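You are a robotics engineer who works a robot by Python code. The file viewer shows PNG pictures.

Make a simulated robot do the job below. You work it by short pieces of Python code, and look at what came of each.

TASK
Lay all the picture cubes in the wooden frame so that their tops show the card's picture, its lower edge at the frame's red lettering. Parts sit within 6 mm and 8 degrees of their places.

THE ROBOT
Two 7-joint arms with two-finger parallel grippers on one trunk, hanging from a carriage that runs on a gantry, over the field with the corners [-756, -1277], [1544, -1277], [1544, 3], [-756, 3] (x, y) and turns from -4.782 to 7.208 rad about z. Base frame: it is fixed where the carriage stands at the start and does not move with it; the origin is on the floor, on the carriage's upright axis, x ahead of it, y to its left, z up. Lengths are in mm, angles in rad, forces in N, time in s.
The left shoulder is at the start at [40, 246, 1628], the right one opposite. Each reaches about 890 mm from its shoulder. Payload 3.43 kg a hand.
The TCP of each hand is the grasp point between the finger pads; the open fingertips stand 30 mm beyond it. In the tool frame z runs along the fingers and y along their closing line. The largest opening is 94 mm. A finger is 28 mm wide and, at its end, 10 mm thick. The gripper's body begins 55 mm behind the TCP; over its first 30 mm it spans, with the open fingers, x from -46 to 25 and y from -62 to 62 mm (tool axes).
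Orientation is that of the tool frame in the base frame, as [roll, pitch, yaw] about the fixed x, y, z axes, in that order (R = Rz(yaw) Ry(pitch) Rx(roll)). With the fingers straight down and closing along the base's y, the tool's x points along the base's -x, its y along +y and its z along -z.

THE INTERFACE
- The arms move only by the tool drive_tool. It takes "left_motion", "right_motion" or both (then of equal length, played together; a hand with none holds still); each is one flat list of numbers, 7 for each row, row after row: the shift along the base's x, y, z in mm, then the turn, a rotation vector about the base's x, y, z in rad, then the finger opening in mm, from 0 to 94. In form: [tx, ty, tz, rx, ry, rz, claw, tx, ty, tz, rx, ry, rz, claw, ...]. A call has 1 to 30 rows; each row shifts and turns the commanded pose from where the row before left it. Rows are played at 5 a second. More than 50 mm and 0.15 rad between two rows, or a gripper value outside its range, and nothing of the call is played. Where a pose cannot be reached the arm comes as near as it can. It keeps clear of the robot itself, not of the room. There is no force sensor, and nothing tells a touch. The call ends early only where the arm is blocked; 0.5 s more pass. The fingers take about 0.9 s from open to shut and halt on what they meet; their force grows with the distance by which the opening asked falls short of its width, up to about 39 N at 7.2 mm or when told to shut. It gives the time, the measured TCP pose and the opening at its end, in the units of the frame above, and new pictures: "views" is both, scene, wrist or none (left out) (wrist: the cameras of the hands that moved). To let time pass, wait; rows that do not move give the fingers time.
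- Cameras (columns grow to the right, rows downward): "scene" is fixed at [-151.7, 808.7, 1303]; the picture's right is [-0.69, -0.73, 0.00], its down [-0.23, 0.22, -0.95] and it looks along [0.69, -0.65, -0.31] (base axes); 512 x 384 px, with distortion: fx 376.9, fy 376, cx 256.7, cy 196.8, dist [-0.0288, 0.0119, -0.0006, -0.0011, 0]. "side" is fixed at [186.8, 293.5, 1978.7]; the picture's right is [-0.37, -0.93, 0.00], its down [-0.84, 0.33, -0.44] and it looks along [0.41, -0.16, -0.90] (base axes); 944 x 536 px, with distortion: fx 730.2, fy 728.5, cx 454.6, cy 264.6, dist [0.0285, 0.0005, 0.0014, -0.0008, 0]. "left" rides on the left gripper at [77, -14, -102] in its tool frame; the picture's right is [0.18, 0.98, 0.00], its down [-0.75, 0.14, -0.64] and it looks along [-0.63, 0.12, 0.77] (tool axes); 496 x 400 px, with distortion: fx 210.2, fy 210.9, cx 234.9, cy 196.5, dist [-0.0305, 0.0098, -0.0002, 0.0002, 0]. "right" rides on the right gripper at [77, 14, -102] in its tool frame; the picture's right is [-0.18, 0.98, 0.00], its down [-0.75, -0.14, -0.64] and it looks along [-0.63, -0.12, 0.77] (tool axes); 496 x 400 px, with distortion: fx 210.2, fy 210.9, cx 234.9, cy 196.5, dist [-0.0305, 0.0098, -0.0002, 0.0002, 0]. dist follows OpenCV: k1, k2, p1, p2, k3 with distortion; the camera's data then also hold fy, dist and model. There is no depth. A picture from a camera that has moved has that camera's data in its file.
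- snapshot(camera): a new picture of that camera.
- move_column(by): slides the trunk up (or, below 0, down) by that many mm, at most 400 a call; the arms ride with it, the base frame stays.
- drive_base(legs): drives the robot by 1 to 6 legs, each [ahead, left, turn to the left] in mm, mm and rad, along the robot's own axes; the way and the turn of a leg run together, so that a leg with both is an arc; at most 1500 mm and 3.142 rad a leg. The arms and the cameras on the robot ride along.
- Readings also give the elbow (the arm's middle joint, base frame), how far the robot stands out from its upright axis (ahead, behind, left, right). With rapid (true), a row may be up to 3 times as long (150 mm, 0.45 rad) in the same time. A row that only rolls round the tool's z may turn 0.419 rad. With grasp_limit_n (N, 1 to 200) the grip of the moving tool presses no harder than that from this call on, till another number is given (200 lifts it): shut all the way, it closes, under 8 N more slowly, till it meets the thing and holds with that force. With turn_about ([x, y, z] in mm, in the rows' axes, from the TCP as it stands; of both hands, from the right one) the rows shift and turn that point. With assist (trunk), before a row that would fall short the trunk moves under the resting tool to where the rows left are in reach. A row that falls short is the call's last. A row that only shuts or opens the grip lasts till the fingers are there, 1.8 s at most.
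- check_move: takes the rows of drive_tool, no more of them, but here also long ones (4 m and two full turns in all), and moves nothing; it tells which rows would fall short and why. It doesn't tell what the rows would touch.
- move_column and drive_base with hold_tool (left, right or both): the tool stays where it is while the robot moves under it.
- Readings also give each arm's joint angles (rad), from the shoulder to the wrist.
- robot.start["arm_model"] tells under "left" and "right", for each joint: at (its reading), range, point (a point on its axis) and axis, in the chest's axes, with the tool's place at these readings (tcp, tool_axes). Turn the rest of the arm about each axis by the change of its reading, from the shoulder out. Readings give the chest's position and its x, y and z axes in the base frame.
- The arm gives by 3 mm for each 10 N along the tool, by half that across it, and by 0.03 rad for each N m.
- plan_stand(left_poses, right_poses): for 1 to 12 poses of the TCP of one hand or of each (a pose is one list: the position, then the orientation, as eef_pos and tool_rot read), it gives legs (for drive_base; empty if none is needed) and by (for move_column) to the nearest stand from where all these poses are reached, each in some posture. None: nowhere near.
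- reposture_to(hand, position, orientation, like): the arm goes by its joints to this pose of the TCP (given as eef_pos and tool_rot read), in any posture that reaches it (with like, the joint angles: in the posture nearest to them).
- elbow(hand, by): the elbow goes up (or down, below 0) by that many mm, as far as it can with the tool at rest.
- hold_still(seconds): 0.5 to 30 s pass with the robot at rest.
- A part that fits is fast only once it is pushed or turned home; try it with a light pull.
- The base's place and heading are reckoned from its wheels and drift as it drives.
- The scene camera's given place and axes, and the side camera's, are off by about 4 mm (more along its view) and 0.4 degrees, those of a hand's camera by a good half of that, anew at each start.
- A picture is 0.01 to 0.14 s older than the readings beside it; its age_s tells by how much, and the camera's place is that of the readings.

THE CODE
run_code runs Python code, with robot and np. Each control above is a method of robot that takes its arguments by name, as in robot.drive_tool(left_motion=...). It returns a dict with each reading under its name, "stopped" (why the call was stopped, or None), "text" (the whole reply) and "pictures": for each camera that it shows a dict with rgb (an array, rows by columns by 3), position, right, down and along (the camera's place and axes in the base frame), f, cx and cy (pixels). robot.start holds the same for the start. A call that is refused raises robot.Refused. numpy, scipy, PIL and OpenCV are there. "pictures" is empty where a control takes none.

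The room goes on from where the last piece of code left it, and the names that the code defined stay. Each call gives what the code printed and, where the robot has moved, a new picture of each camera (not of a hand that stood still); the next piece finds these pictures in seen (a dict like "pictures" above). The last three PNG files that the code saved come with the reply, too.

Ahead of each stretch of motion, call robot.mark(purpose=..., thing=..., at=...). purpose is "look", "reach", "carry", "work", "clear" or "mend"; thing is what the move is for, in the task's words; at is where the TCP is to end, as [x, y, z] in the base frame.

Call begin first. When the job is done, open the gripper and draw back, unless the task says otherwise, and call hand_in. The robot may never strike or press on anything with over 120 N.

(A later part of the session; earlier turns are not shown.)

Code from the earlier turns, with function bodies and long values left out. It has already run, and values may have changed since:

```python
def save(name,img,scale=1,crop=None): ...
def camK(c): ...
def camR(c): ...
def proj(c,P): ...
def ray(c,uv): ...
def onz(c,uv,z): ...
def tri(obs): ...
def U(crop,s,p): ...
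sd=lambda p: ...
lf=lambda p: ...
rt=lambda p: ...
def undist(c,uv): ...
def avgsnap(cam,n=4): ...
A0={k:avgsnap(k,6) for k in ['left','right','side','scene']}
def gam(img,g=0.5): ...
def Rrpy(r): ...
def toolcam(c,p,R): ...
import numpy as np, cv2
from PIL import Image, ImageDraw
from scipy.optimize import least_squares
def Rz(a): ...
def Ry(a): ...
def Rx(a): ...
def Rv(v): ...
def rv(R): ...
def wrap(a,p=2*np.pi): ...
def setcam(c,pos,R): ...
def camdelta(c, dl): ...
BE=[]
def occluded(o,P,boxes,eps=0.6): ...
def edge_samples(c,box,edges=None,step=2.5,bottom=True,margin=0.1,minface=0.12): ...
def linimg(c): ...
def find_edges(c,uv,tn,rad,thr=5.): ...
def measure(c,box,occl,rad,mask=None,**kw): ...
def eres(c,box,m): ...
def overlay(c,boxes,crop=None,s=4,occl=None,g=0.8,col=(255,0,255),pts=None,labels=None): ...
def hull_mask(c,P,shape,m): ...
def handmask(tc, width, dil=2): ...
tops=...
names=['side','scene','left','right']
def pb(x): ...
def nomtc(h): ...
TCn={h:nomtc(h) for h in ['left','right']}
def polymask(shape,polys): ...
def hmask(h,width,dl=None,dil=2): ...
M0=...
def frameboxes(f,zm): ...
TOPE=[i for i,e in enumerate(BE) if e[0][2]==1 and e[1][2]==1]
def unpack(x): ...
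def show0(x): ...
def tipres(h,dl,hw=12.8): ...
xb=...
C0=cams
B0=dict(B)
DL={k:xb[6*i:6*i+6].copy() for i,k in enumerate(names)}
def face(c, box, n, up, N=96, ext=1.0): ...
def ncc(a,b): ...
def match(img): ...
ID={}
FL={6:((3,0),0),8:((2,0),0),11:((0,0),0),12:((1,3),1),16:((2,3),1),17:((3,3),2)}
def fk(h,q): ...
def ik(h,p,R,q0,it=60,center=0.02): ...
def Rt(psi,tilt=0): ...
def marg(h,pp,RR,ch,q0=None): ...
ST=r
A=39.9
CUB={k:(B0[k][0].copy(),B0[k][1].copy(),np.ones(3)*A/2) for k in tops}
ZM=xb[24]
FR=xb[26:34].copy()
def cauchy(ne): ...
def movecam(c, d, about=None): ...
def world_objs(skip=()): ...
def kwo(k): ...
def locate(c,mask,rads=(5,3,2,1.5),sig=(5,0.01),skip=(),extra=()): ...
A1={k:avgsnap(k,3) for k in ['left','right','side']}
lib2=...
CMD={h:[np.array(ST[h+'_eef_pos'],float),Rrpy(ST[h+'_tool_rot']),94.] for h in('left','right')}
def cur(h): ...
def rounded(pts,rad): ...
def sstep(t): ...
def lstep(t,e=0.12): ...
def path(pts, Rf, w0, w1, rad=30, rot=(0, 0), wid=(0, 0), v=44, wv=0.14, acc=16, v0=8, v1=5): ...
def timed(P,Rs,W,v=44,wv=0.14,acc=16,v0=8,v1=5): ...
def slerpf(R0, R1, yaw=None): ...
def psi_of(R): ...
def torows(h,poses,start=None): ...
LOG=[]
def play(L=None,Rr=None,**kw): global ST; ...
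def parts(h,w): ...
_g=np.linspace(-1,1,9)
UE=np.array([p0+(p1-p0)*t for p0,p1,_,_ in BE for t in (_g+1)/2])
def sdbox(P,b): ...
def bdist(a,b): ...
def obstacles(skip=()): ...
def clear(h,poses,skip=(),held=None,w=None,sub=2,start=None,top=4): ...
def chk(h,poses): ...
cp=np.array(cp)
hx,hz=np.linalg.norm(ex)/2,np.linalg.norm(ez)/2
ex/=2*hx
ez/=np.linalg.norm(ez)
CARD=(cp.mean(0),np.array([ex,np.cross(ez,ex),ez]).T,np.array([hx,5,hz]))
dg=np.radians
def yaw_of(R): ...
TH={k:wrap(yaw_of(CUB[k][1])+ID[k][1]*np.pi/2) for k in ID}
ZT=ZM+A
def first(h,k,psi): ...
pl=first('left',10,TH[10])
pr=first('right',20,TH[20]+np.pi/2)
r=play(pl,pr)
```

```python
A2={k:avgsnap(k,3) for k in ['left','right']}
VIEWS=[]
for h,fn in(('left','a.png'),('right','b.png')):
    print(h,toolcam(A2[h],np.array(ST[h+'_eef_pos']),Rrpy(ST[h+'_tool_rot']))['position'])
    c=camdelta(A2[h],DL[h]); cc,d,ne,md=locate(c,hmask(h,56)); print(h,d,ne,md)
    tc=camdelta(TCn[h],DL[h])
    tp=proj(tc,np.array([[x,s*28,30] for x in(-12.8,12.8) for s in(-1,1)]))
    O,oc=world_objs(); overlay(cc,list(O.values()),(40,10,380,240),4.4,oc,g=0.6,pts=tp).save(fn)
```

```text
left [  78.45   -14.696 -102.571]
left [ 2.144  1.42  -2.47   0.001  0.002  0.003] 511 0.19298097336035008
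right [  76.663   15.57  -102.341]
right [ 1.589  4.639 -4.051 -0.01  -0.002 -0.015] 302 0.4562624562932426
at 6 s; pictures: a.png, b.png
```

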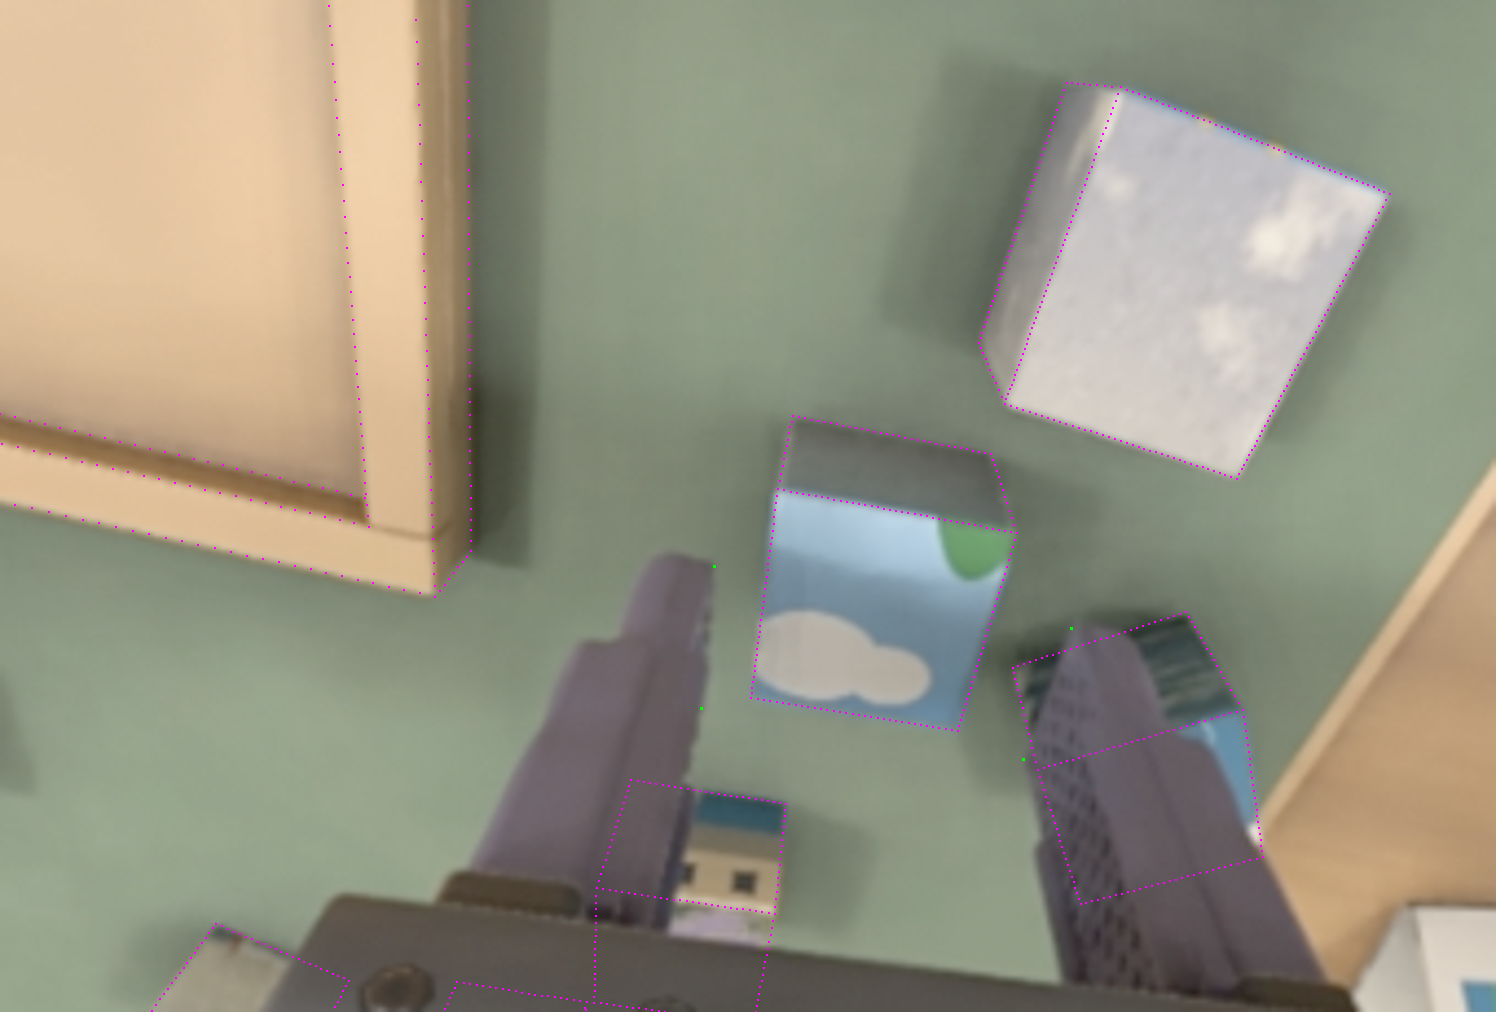

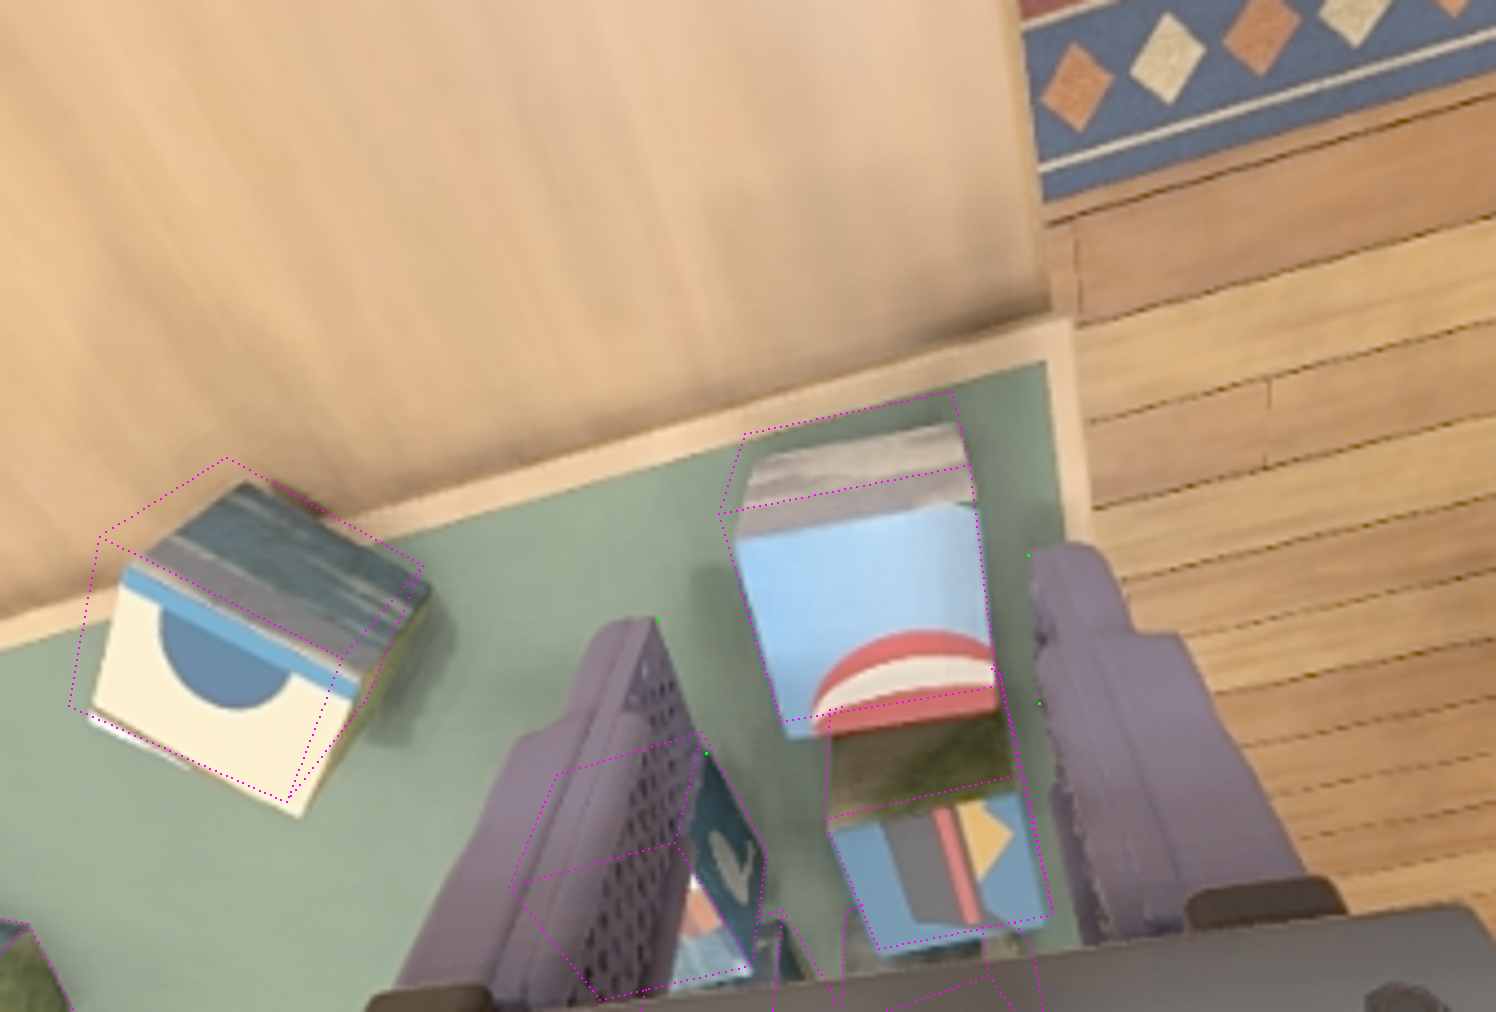

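```python
def gradimgs(c,sg):
    im=cv2.GaussianBlur(c['rgb'].astype(np.float32),(0,0),sg)
    return cv2.Sobel(im,cv2.CV_32F,1,0,ksize=1)/2,cv2.Sobel(im,cv2.CV_32F,0,1,ksize=1)/2
def vis_samples(c,boxes,oc,mask,kws=None,step=3):
    Ps=[];Ns=[]
    for i,b in enumerate(boxes):
        L,Tn,E=edge_samples(c,b,step=step,**(kws[i] if kws else {}))
        if len(L)==0: continue
        P=b[0]+(L*b[2])@b[1].T; uv=proj(c,P); tn=proj(c,P+Tn@b[1].T)-uv; tn/=np.linalg.norm(tn,axis=1,keepdims=True)
        Hh,Ww=c['rgb'].shape[:2]
        ok=(uv[:,0]>8)&(uv[:,0]<Ww-9)&(uv[:,1]>8)&(uv[:,1]<Hh-9)&~occluded(c['position'],P,oc)
        if mask is not None:
            ii=np.where(ok)[0]; ok[ii]&=~mask[uv[ii,1].round().astype(int),uv[ii,0].round().astype(int)]
        Ps.append(P[ok]); Ns.append(np.stack([-tn[ok,1],tn[ok,0]],1))
    return np.concatenate(Ps),np.concatenate(Ns)
def coarse(c,P,N,shifts,sg=1.3):
    gx,gy=gradimgs(c,sg); out=[]
    for s0 in range(0,len(shifts),500):
        sh=shifts[s0:s0+500]
        uv=proj(c,(P[None]+sh[:,None]).reshape(-1,3)).reshape(len(sh),len(P),2).astype(np.float32)
        a=cv2.remap(gx,uv[...,0],uv[...,1],cv2.INTER_LINEAR); b=cv2.remap(gy,uv[...,0],uv[...,1],cv2.INTER_LINEAR)
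        g=np.linalg.norm(a*N[None,:,0,None]+b*N[None,:,1,None],axis=2); out.append(np.sqrt(np.minimum(g,25)).mean(1))
    sc=np.concatenate(out); return shifts[sc.argmax()],sc.max()
def grid(rx,ry,rz,st=1.):
    return np.array(np.meshgrid(np.arange(-rx,rx+.01,st),np.arange(-ry,ry+.01,st),np.arange(-rz,rz+.01,st))).reshape(3,-1).T
def coarsecam(c,mask,r=8,skip=(),extra=()):
    O,oc=world_objs(skip); ks=[k for k in O if k!=14]
    P,N=vis_samples(c,[O[k] for k in ks],oc+list(extra),mask,[kwo(k) for k in ks])
    s,sc=coarse(c,P,N,grid(r,r,r)); return movecam(c,np.r_[-s,0,0,0]),-s
h='right'; c=camdelta(A2[h],DL[h]); c1,s=coarsecam(c,hmask(h,56,dil=4),10); cc,d,ne,md=locate(c1,hmask(h,56),rads=(3,2,1.5,1.5)); print(s,d,ne,md)
O,oc=world_objs(); overlay(cc,list(O.values()),(40,70,330,240),5,oc,g=0.6).save('a.png')
def tipsheet(items,fn):
    ims=[]
    for h,c,w in items:
        tc=camdelta(TCn[h],DL[h]); row=[]
        for s in(-1,1):
            u,v=proj(tc,[0,s*(w/2+3),30])[0]; x0,y0=int(u)-22,int(v)-24
            im=overlay(c,[],(x0,y0,x0+44,y0+60),8,g=0.55,pts=proj(tc,[[x,s*w/2,z] for x in(-12.8,12.8) for z in(30,20,10)]+[[12.8,s*(w/2+y),30] for y in(3,6)])); row.append(np.array(im))
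        ims.append(np.hstack(row))
    Image.fromarray(np.vstack([np.hstack(ims[i:i+2]) for i in range(0,len(ims),2)])).save(fn)
tipsheet([('left',A0['left'],94),('right',A0['right'],94),('left',A2['left'],56),('right',A2['right'],56)],'b.png')
```

```text
[ 3. -3. -4.] [ 0.44  -0.086  2.098 -0.002  0.004  0.002] 334 0.2403071083074032
at 6 s; pictures: a.png, b.png
```

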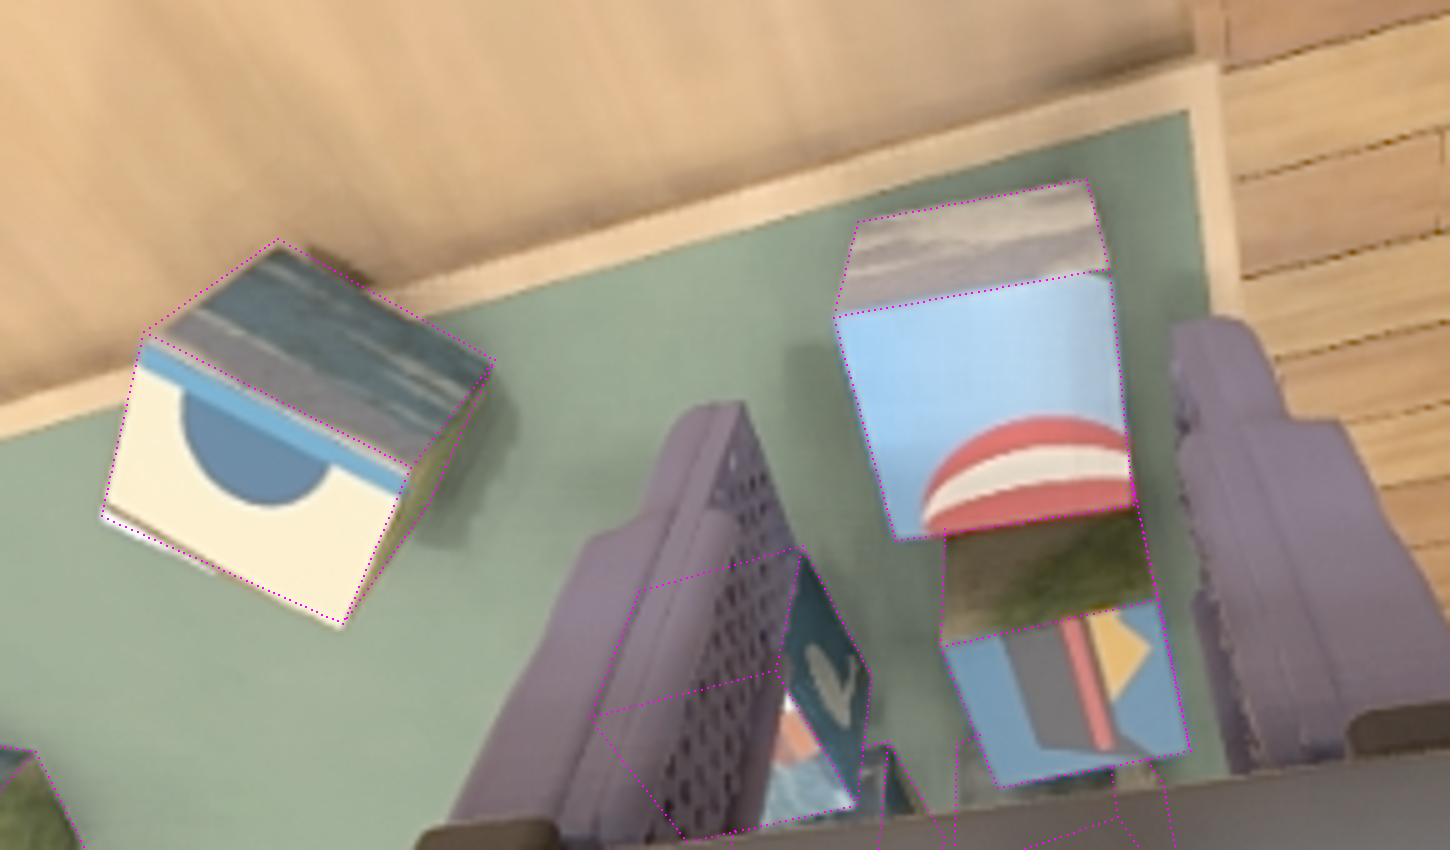

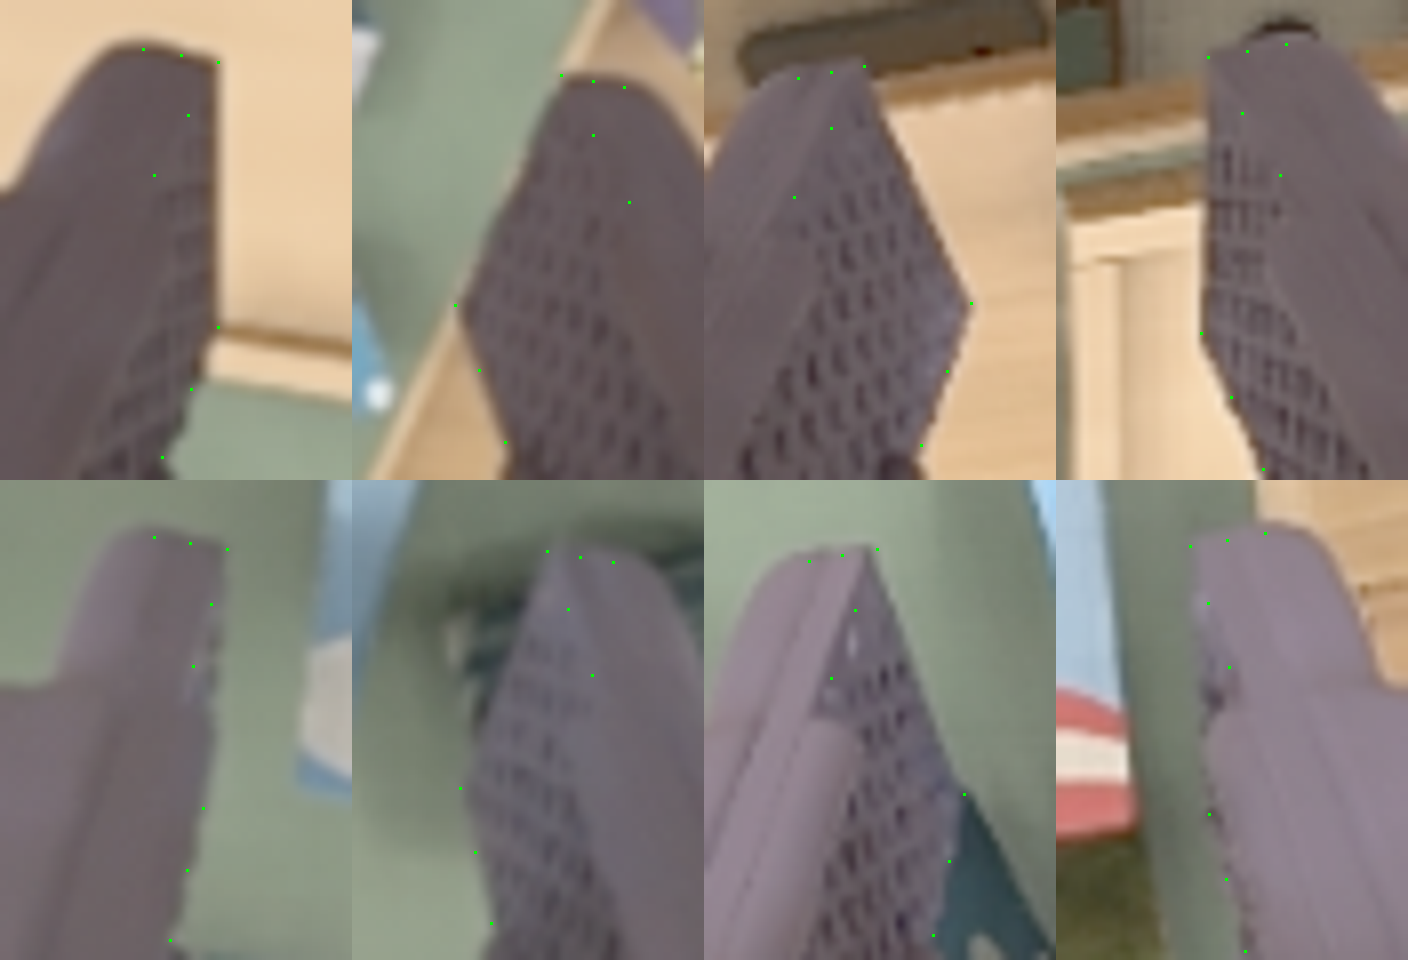

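```python
lib3=r'''
def tipsamples(w,e,hw):
    P=[];Tn=[];K=[]
    for s in(-1,1):
        y=s*(w/2+e)
        for t in np.linspace(-.8,.8,9): P.append([t*hw,y,30]); Tn.append([1,0,0])
        for t in(1.2,2.2,3.2): P.append([hw,y+s*t,30]); Tn.append([0,1,0])
        for z in np.linspace(27,14,6): P.append([-hw,y,z]); Tn.append([0,0,1])
    return np.array(P,float),np.array(Tn,float)
def tipmeasure(c,h,w,dl,e,hw,rad=1.5):
    tc=camdelta(TCn[h],dl); P,Tn=tipsamples(w,e,hw); uv=proj(tc,P); tn=proj(tc,P+Tn)-uv; tn/=np.linalg.norm(tn,axis=1,keepdims=True)
    q,n,ok,g=find_edges(c,uv,tn,rad,thr=8)
    # the far long edge only counts where the pad's face is well in view
    for j,s in enumerate((-1,1)):
        if abs(s*w/2-tc['position'][1])<20: ok[j*18+12:j*18+18]=False; ok[j*18:j*18+6]=False
    return dict(q=q,n=n,ok=ok)
def tiperes(h,w,dl,e,hw,m):
    return (((proj(camdelta(TCn[h],dl),tipsamples(w,e,hw)[0])-m['q'])*m['n']).sum(1))[m['ok']]
'''
open('lib3.py','w').write(lib3); exec(lib3)
Bst={k:(b[0].copy(),b[1].copy()) for k,b in CUB.items()}
for c in list(A0.values())+list(A1.values())+list(A2.values()): linimg(c)
# views: (camera, name, width, after drive, reading of the tool)
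V=[(A0['side'],'side',0,0),(A0['scene'],'scene',0,0),(A0['left'],'left',94,0),(A0['right'],'right',94,0),(A1['left'],'left',94,1),(A1['right'],'right',94,1),(A2['left'],'left',56,1),(A2['right'],'right',56,1),(A1['side'],'side',0,0)]
Mside1=polymask((536,944),[[(298,0),(944,0),(944,275),(870,275),(830,260),(610,318),(590,305),(560,230),(530,178),(492,190),(478,240),(476,296),(400,298),(376,282),(368,240),(325,190),(298,100)]]).astype(bool)
VM=[M0['side'],None]+[hmask(v[1],v[2]) for v in V[2:8]]+[Mside1]
ks=list(tops); PIV=np.array([600,-25,900.])
def unp2(x):
    dl={k:x[6*i:6*i+6] for i,k in enumerate(names)}; zm,a=x[24:26]; f=x[26:34]; G=x[34:37]; e,hw=x[37:39]; o=39; B={}
    for k in ks:
        if k in(14,15): q=x[o:o+6]; o+=6; B[k]=(Bst[k][0]+q[:3],Rv(q[3:])@Bst[k][1],np.ones(3)*a/2)
        else: q=x[o:o+3]; o+=3; B[k]=(np.r_[Bst[k][0][:2]+q[:2],zm+a/2],Rz(q[2])@Bst[k][1],np.ones(3)*a/2)
    ou,inn,fl,rims=frameboxes(f,zm); B['out']=ou;B['in']=inn;B['fl']=fl
    cs=[]
    for c,nm,w,dr in V:
        c=camdelta(c,dl[nm])
        if w: c=movecam(c,x[o:o+6]); o+=6
        if dr: c=movecam(c,np.r_[G[:2],0,0,0,G[2]],PIV)
        cs.append(c)
    return dl,cs,B,rims,e,hw
no=39+3*18+12
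x2=np.r_[xb[:34],1,0,0,0.4,12.8,np.zeros(no-39),np.zeros(36)]
x2[no+24:no+30]=[1.1,1.4,-2.5,0.001,0.002,0.003]; x2[no+30:no+36]=[2.4,-3.1,-1.9,-0.002,0.004,0.002]
from scipy.sparse import lil_matrix
for rad in(2.0,1.5,1.3):
    dl,cs,B,rims,e,hw=unp2(x2); oc=[B[k] for k in ks]+rims; MS=[]; TS=[]
    for vi,c in enumerate(cs):
        for k in B:
            m=measure(c,B[k],oc,rad,VM[vi],**kwo(k))
            if m is not None: MS.append((vi,k,m))
        if V[vi][2]: TS.append((vi,tipmeasure(V[vi][0],V[vi][1],V[vi][2],dl[V[vi][1]],e,hw)))
    ne=sum(len(m['w']) for _,_,m in MS)+sum(m['ok'].sum() for _,m in TS)
    def f2(x):
        dl,cs,B,rims,e,hw=unp2(x); r=[eres(cs[vi],B[k],m)/0.5 for vi,k,m in MS]
        r+=[tiperes(V[vi][1],V[vi][2],dl[V[vi][1]],e,hw,m)/0.4 for vi,m in TS]
        for i in range(4):
            f=1 if i<2 else 0.6
            r+=[x[6*i:6*i+3]/(4*f)*2,x[6*i+3:6*i+6]/(0.007*f)*2]
        r+=[(x[no:].reshape(-1,6)/[.4,.4,.4,.001,.001,.001]).ravel()*2,x[34:37]/[3,3,.005]*2]
        return np.concatenate(r)
    rs=least_squares(f2,x2,loss=cauchy(ne),x_scale='jac',max_nfev=12); x2=rs.x
    print(rad,ne,np.median(np.abs(rs.fun[:ne]))*0.5,x2[24:39])
print(x2[:24].reshape(4,6)); print(x2[no:].reshape(-1,6))
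dl,cs,B,rims,e,hw=unp2(x2)
for vi,m in TS: print(V[vi][1:3],np.round(tiperes(V[vi][1],V[vi][2],dl[V[vi][1]],e,hw,m),1))
for k in ks: print(k,B[k][0].round(1),(B[k][0]-Bst[k][0]).round(1),np.degrees(rv(B[k][1]@Bst[k][1].T)).round(1))
```

```text
2.0 5018 0.16485352613013127 [853.98   39.658 561.343 -28.108  -0.004 189.107 230.074  11.572 875.022 864.139   1.191  -0.212   0.001  -0.052  13.165]
1.5 4936 0.15645513110794423 [857.906  39.51  558.121 -28.244  -0.002 188.32  229.367  11.515 878.948 868.087  -0.284   0.421   0.      0.859  13.713]
1.3 4877 0.15279353409808416 [857.918  39.512 558.159 -28.277  -0.002 188.32  229.383  11.516 878.955 868.108  -0.249   0.399   0.001   0.852  13.719]
[[-0.565  0.938  3.766  0.001 -0.002 -0.   ]
 [-0.899 -0.255  1.013 -0.003  0.005 -0.004]
 [-3.453  1.111 -1.449  0.003 -0.004 -0.   ]
 [ 1.123  0.207  3.431 -0.005  0.002 -0.003]]
[[-0.2   -0.072  0.371 -0.    -0.    -0.001]
 [ 0.182  0.064  0.142 -0.    -0.001  0.   ]
 [-0.311 -0.195 -0.071 -0.     0.001  0.   ]
 [-0.134 -0.295  0.083 -0.001  0.    -0.   ]
 [ 0.238  0.394 -0.325  0.    -0.     0.001]
 [ 0.203  0.103 -0.16  -0.     0.    -0.   ]]
('left', 94) [ 0.1  0.1  0.1  0.1  0.1  0.1  0.1  0.1  0.1 -0.4 -0.2 -0.1  0.3  0.  -0.1  0.1 -0.4 -0.5 -0.4 -0.3  0.2  0.3 -0.2 -0.3  0.   0.3 -0.  -0.2 -0.
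  0.2 -0.1 -0.1 -0.2 -0.2 -0.1 -0.1]
('right', 94) [-0.   0.1  0.1  0.1  0.  -0.1  0.1  0.2  0.3  0.2  0.2  0.2  0.1  0.  -0.1  0.   0.1 -0.   0.1  0.   0.   0.1 -0.2 -0.2 -0.2 -0.1  0.  -0.1  0.3
  1.2  0.1  0.   0.1  0.3 -0.  -0. ]
('left', 94) [ 0.1  0.1 -0.1 -0.  -0.1 -0.2  0.   0.   0.  -0.1  0.   0.1  0.3 -0.1 -0.1  0.  -0.4 -0.5 -0.  -0.2  0.1  0.3 -0.  -0.1  0.   0.9 -0.1 -0.   0.1
  0.2 -0.3 -0.1  0.6 -0.1 -0.1  0. ]
('right', 94) [ 0.  -0.1  0.1  0.1  0.1 -0.1  0.1  0.1 -0.1 -0.1 -0.   0.1  0.1  0.1  0.  -0.1  0.1  0.   0.4  0.7  0.1  0.1 -0.1 -0.1 -0.1 -0.   0.1 -0.5 -0.5
 -0.2  0.1  0.  -0.1  0.3  0.2 -0. ]
('left', 56) [-0.8 -0.6 -0.2 -0.   0.   0.1 -0.   1.5  0.3  0.4  0.5  0.3  0.5  0.4  0.3  0.5 -0.2 -0.3 -0.2 -0.2 -0.1 -0.1]
('right', 56) [-0.1  0.   0.1  0.1  0.1  0.  -0.   0.   0.2 -0.1  0.1  0.2 -0.1 -0.3 -0.4 -0.1 -0.2 -0.4  0.   0.4 -0.5 -0.1 -0.   0. ]
1 [823.5 193.9 877.7] [-5.  -1.7  6.1] [ 0.   0.  -0.3]
2 [816.4 100.1 877.7] [-5.2 -1.2  6.1] [0.  0.  0.8]
3 [814.8  20.9 877.7] [-5.  -0.8  6.1] [0.  0.  0.1]
4 [ 808.7 -148.4  877.7] [-4.6  0.6  6.1] [0.  0.  0.1]
5 [ 791.4 -257.4  877.7] [-4.9  1.1  6.1] [0.  0.  0.5]
6 [722.6 -63.6 877.7] [-4.5 -0.2  6.1] [ 0.   0.  -0.4]
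7 [ 722.9 -133.4  877.7] [-4.2  0.5  6.1] [ 0.   0.  -0.5]
8 [723.7 146.1 877.7] [-4.6 -1.4  6.1] [-0.   0.  -0.3]
9 [655.5 235.2 877.7] [-4.  -2.   6.1] [ 0.   0.  -0.1]
10 [627.3 168.3 877.7] [-3.9 -1.6  6.1] [0.  0.  0.3]
11 [568.6 198.6 877.7] [-3.4 -1.6  6.1] [-0.  -0.  -0.1]
12 [498.9 198.6 877.7] [-2.9 -1.7  6.1] [0.  0.  0.2]
13 [498.5 136.9 877.7] [-2.9 -1.3  6.1] [ 0.   0.  -0.1]
14 [528.6 316.7 872.1] [-3.  -1.8  5.9] [ 0.8  0.4 -1.2]
15 [ 618.6 -332.8  877.2] [-4.   2.6  6.7] [ 0.8 -0.9  0.3]
16 [ 567.5 -193.1  877.7] [-3.6  1.   6.1] [ 0.  -0.  -0.4]
17 [ 567.5 -254.9  877.7] [-3.6  1.5  6.1] [ 0.  -0.   0.2]
18 [ 508.9 -194.9  877.7] [-3.2  1.   6.1] [ 0.  0. -0.]
19 [ 497.4 -254.5  877.7] [-3.2  1.5  6.1] [0. 0. 0.]
20 [ 497.2 -316.7  877.7] [-3.2  1.7  6.1] [ 0.   0.  -0.2]
at 6 s; pictures: none, as the robot has not moved
```

```python
sc2=avgsnap('scene',6)
def fingerboxes(p,R,w,e=0.85):
    return [(p+R@np.array([0,s*(w/2+e+4.5),19]),R,np.array([13.8,4.5,11.])) for s in(-1,1)]
def toolfromcam(c,h,dl):
    tc=camdelta(TCn[h],dl); R=camR(c).T@camR(tc); return c['position']-R@tc['position'],R
ims=[]
for sc_,items in((sc2,[(6,'left',56),(7,'right',56)]),(A0['scene'],[(2,'left',94),(3,'right',94)])):
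    c=camdelta(sc_,dl['scene'])
    for vi,h,w in items:
        p,R=toolfromcam(cs[vi],h,dl[h]); print(h,p)
        u,v=proj(c,p+[0,0,-30])[0]
        im=overlay(c,fingerboxes(p,R,w)+[B[k] for k in(10,20)],(int(u)-30,int(v)-20,int(u)+30,int(v)+25),12,g=0.6); ims.append(np.array(im))
Image.fromarray(np.vstack([np.hstack(ims[:2]),np.hstack(ims[2:])])).save('a.png')
```

```text
left [629.152 169.681 940.906]
right [ 499.715 -319.764  941.642]
left [ 452.028  103.28  1163.673]
right [ 324.1   -220.748 1151.943]
at 6 s; pictures: a.png
```

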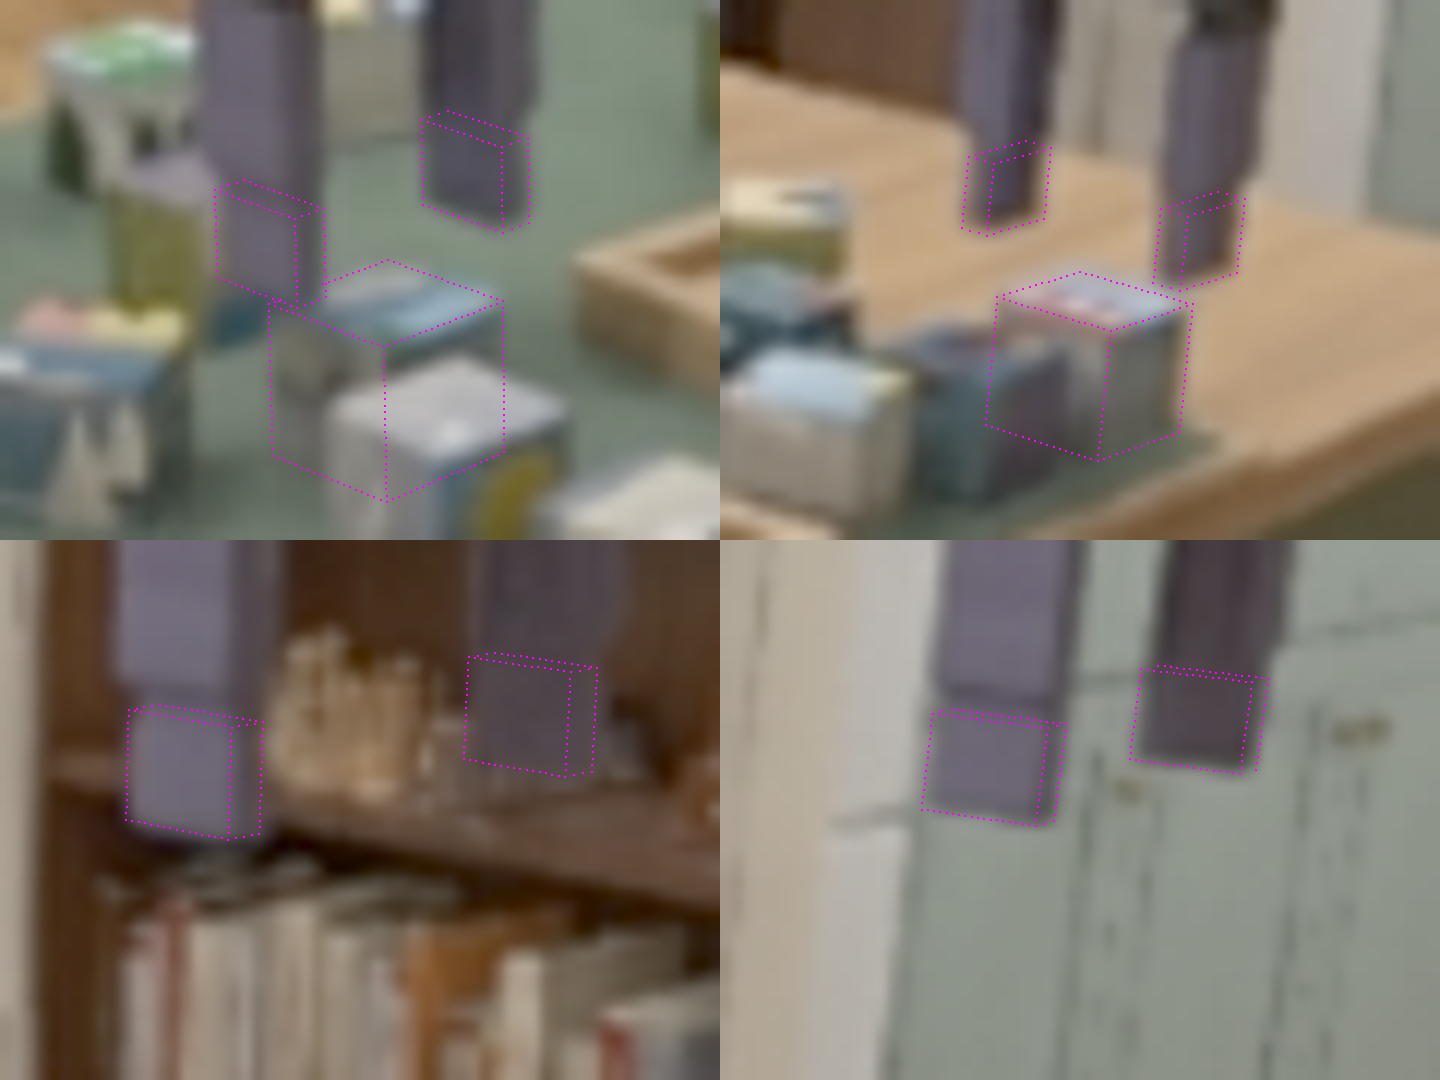

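```python
DL=dl; ZM,A=x2[24:26]; FR=x2[26:34].copy(); GD=x2[34:37].copy(); EE,HW=e,hw; ZT=ZM+A
CUB={k:B[k] for k in ks}; CUB0=dict(CUB); CARD=(CARD[0]+[-4,-2,6],CARD[1],CARD[2])
lib4=r'''
STORE=[]; HELD={'left':None,'right':None}; TW={}; PLACED=[]
def repcam(c,h): return movecam(camdelta(c,DL[h]),np.r_[GD[:2],0,0,0,GD[2]],PIV)
def heldbox(h,p,R):
    k,hp,hR=HELD[h]; return (p+R@hp,R@hR,np.ones(3)*A/2)
def otherboxes(h):
    o='left' if h=='right' else 'right'; p,R,w=cur(o)
    bs=[(p+R@c,R,hs+4) for n,c,hs in parts(o,ST[o+'_width'])]
    if HELD[o]: b=heldbox(o,p,R); bs.append((b[0],b[1],b[2]+4))
    return bs
def heldkeys(): return [v[0] for v in HELD.values() if v]
def see(h,skip=(),r=3,verbose=True):
    raw=avgsnap(h,3); linimg(raw); w=ST[h+'_width']; c=repcam(raw,h); mask=hmask(h,w); ex=otherboxes(h)
    p0,R0=toolfromcam(c,h,DL[h]); skip=list(skip)+heldkeys()
    if HELD[h]: b=heldbox(h,p0,R0); ex.append((b[0],b[1],b[2]+2.5))
    cc,d,ne,md=locate(c,mask,rads=(3,2,1.4),sig=(0.6,0.0012),skip=skip,extra=ex)
    p,R=toolfromcam(cc,h,DL[h]); TW[h]=(p,R)
    v=dict(h=h,raw=raw,c=cc,w=w,mask=mask,ex=otherboxes(h),p=p,R=R,t=ST['time'],cub={k:b for k,b in CUB.items() if k not in heldkeys()},held=HELD[h],cmd=cur(h))
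    STORE.append(v)
    if verbose: print(f'see {h}: n={ne} med={md:.2f} vis-read',(p-p0).round(2),d[3:].round(4),'tool-cmd',(p-CMD[h][0]).round(2),rv(R@CMD[h][1].T).round(4))
    return v
def fitbox(c,box,oc,mask,dof='xyr',rads=(2.5,1.8,1.3),cr=0,axes=None,sig=None):
    Ax=np.eye(3) if axes is None else axes
    idx=[{'x':0,'y':1,'z':2,'a':3,'b':4,'r':5}[d] for d in dof]
    if cr:
        P,N=vis_samples(c,[box],oc,mask); s,_=coarse(c,P,N,grid(*[cr if i in idx else 0 for i in range(3)],st=0.5 if 2 not in idx else 0.75)@Ax.T,1.0); box=(box[0]+s,box[1],box[2])
    sg=np.array([3,3,3,.06,.06,.06] if sig is None else sig)[idx]
    def mk(x):
        d=np.zeros(6); d[idx]=x; return (box[0]+Ax@d[:3],Rv(Ax@d[3:])@box[1],box[2])
    x=np.zeros(len(idx))
    for rad in rads:
        m=measure(c,mk(x),oc,rad,mask,step=1.5)
        if m is None: return box,0,9,np.ones(len(idx))*9
        ne=len(m['w'])
        rs=least_squares(lambda x:np.r_[eres(c,mk(x),m)/(0.25*rad),x/sg*2],x,loss=cauchy(ne),x_scale=sg,max_nfev=20); x=rs.x
    sd=np.sqrt(np.diag(np.linalg.inv(rs.jac.T@rs.jac)))*2
    return mk(x),ne,np.median(np.abs(rs.fun[:ne]))*0.25*rad,sd
def refit(v,k,dof='xyr',cr=2,upd=True,**kw):
    h=v['h']; O,oc=world_objs([k]+heldkeys()); oc=oc+v['ex']
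    if HELD[h]: b=heldbox(h,v['p'],v['R']); oc.append((b[0],b[1],b[2]+1.5))
    b,ne,md,sd=fitbox(v['c'],CUB[k],oc,v['mask'],dof,cr=cr,**kw)
    print(f' cube {k}: n={ne} med={md:.2f} moved',(b[0]-CUB[k][0]).round(2),np.degrees(rv(b[1]@CUB[k][1].T)).round(2),'sd',sd.round(3))
    if upd: CUB[k]=b; v['cub'][k]=b
    return b
def fitheld(v,dof='xyzabr',cr=1.5):
    h=v['h']; p,R=v['p'],v['R']; O,oc=world_objs(heldkeys()); k=HELD[h][0]; b0=heldbox(h,p,R)
    b,ne,md,sd=fitbox(v['c'],b0,oc,hmask(h,v['w']+2,dil=1),dof,cr=cr,axes=R,sig=[1,.5,1,.01,.02,.01])
    hp,hR=R.T@(b[0]-p),R.T@b[1]
    print(f' held {k}: n={ne} med={md:.2f} at',hp.round(2),'was',HELD[h][1].round(2),'skew',np.degrees(rv(hR@np.round(hR).T)).round(2) if np.abs(np.abs(hR).max(0)-1).max()<.05 else np.degrees(rv(hR@HELD[h][2].T)).round(2),'sd',sd.round(3))
    HELD[h]=(k,hp,hR); v['held']=HELD[h]
def view(v,fn='a.png',crop=(130,30,370,230),s=5,g=0.65):
    O,oc=world_objs(heldkeys()); bs=list(O.values())
    if HELD[v['h']]: b=heldbox(v['h'],v['p'],v['R']); bs.append(b); oc=oc+[b]
    overlay(v['c'],bs,crop,s,oc,g=g).save(fn)
def tocmd(h,p,R):
    # the command that brings the tool to (p,R) of the model, by the last picture
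    pw,Rw=TW[h]; pc,Rc=TWC[h]; return pc+(p-pw),R@Rw.T@Rc
TWC={}
def look(h,**kw):
    v=see(h,**kw); TWC[h]=cur(h)[:2]; return v
def grasp_pose(k,psi,g):
    # fingers down, yaw = the cube's nearest side to psi
    R=CUB[k][1]; a=[np.arctan2(R[1,i],R[0,i]) for i in range(3) if abs(R[2,i])<0.7][0]
    return CUB[k][0]+[0,0,A/2+30-g],Rt(psi+wrap(a-psi,np.pi/2))
def take(h,k,p,R,lim=20):
    pc,Rc=tocmd(h,p,R); p0,R0,w=cur(h)
    lat=(pc-p0)-R[:,2]*((pc-p0)@R[:,2])
    ps=path([p0,p0+lat+(pc-p0-lat)*0.4,pc],slerpf(R0,Rc),w,w,rad=6,rot=(0,np.linalg.norm(pc-p0)*0.4),v=16,v0=6,v1=3,acc=8)
    ps.append((pc,Rc,0.))
    print(' clear',clear(h,ps[:-1],top=3))
    r=play(**{('L' if h=='left' else 'Rr'):ps},grasp_limit_n=lim)
    hp=R.T@(CUB[k][0]-p); hp[1]=0
    HELD[h]=(k,hp,R.T@CUB[k][1])
    return r
'''
open('lib4.py','w').write(lib4); exec(lib4)
v=look('left'); refit(v,10)
p,R=grasp_pose(10,0,12); print(p,np.degrees(psi_of(R)))
robot.mark(purpose='reach',thing='picture cube (cloud and treetop)',at=[float(x) for x in p.round()])
take('left',10,p,R)
v=look('left'); fitheld(v); view(v)
```

```text
see left: n=512 med=0.14 vis-read [ 0.24  0.51 -0.37] [0.    0.    0.001] tool-cmd [-2.05 -0.19 -0.68] [-0.001  0.002 -0.004]
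 cube 10: n=142 med=0.13 moved [-0.02 -0.04  0.  ] [0.   0.   0.05] sd [0.077 0.103 0.006]
[627.328 168.226 915.43 ] 4.2220442704618275
 clear [(6.5, ('fing', 9), 2), (7.8, ('tip', 9), 1), (8.0, ('tip', 10), 1)]
t=8.9 left n=4 read-cmd [-0.8  0.2  0.3] [ 0.001 -0.002  0.002] w 39.3 q [-0.43  0.11 -0.25  1.51  0.02 -1.06  0.34] cz 1628.3
see left: n=396 med=0.14 vis-read [-0.94 -0.84 -0.77] [-0.     0.001  0.002] tool-cmd [-1.36  0.19 -0.05] [-0.001 -0.     0.   ]
 held 10: n=120 med=0.16 at [ 0.5   1.99 38.51] was [ 0.    0.   37.76] skew [ 0.51 -0.25 -0.65] sd [0.24  0.213 0.534 0.009 0.004 0.007]
at 9 s; pictures: scene, left, side, a.png
```

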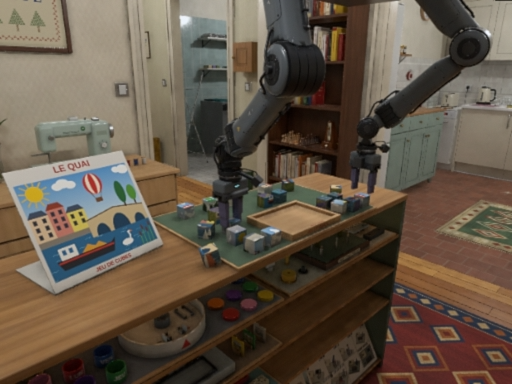

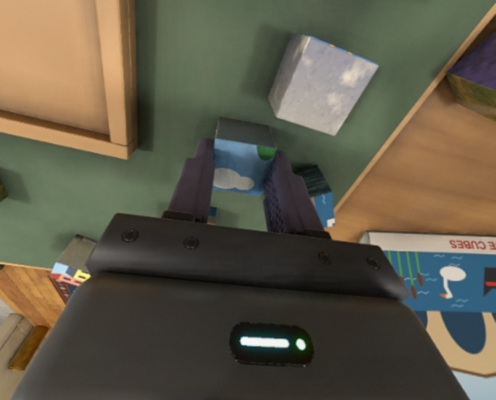

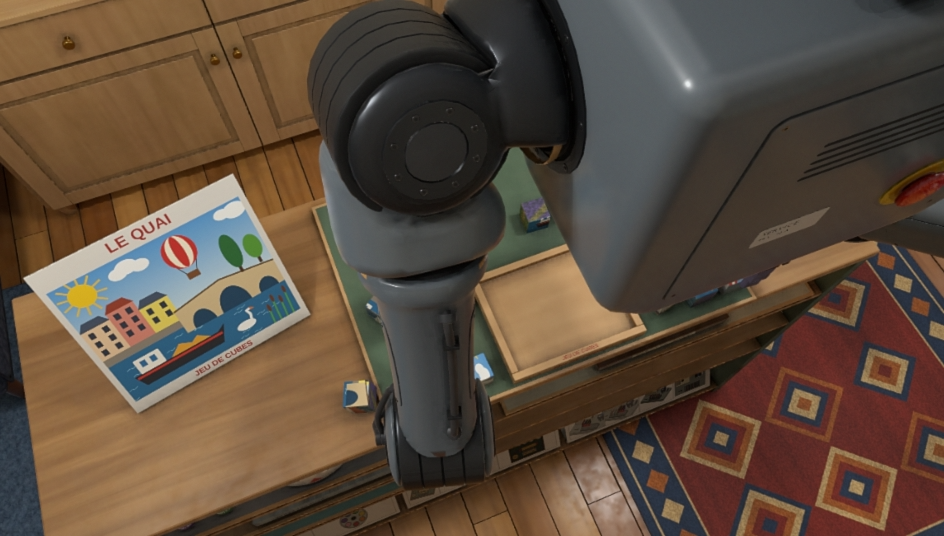

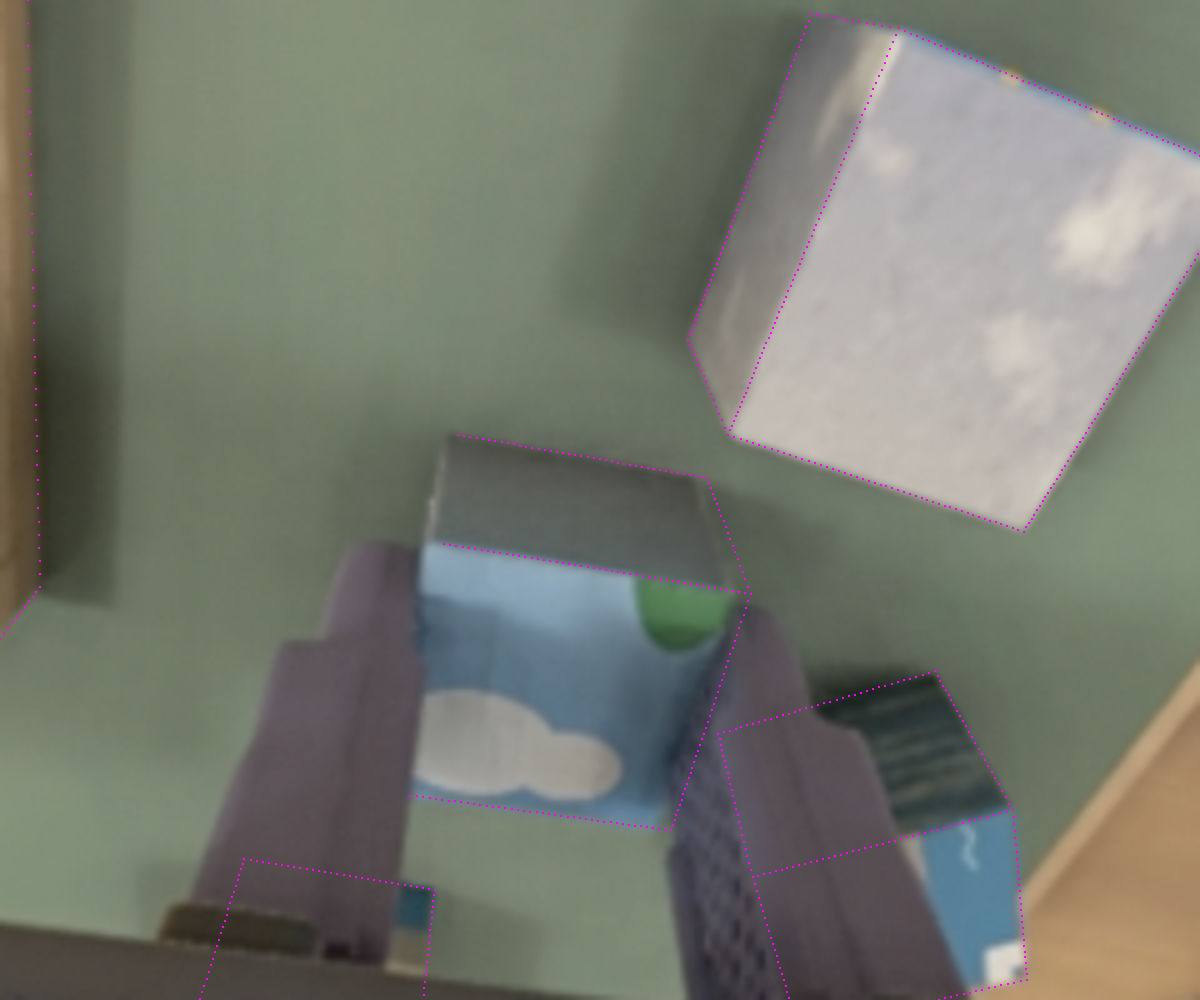

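```python
lib4=lib4.replace("sig=(0.6,0.0012)","sig=(1.0,0.0015)")
_keep=(STORE,HELD,TW,PLACED,TWC); exec(lib4); STORE,HELD,TW,PLACED,TWC=_keep; open('lib4.py','w').write(lib4)
STORE.pop()
HELD['left']=(10,np.array([0,0,37.76]),np.round(HELD['left'][2]))
v=look('left'); HELD['left']=(10,np.array([0,0,v['p'][2]-CUB[10][0][2]]),HELD['left'][2]); fitheld(v,'x',cr=1.5); view(v,crop=(180,100,310,210),s=9,g=0.55)
print(v['p'],CUB[10][0])
m=tipmeasure(v['raw'],'left',39.5,DL['left'],EE,HW); print(tiperes('left',39.5,DL['left'],EE,HW,m))
sc3=avgsnap('scene',4); c=camdelta(sc3,DL['scene']); u,vv=proj(c,v['p']+[0,0,-30])[0]
overlay(c,fingerboxes(v['p'],v['R'],39.3)+[CUB[10]],(int(u)-30,int(vv)-20,int(u)+30,int(vv)+25),14,g=0.6).save('b.png')
```

```text
see left: n=395 med=0.13 vis-read [-0.95 -0.86 -0.75] [0.    0.001 0.002] tool-cmd [-1.36  0.17 -0.04] [-0.    -0.     0.001]
 held 10: n=105 med=0.22 at [ 0.54  0.   38.4 ] was [ 0.   0.  38.4] skew [0. 0. 0.] sd [0.076]
[628.013 168.589 916.076] [627.328 168.226 877.674]
[-0.688 -0.357 -0.232  0.108  0.298  0.229 -0.115  1.379 -1.079  1.38   1.163 -1.348  0.952  0.313  0.438  0.067  0.268  0.769  0.479]
at 9 s; pictures: a.png, b.png
```

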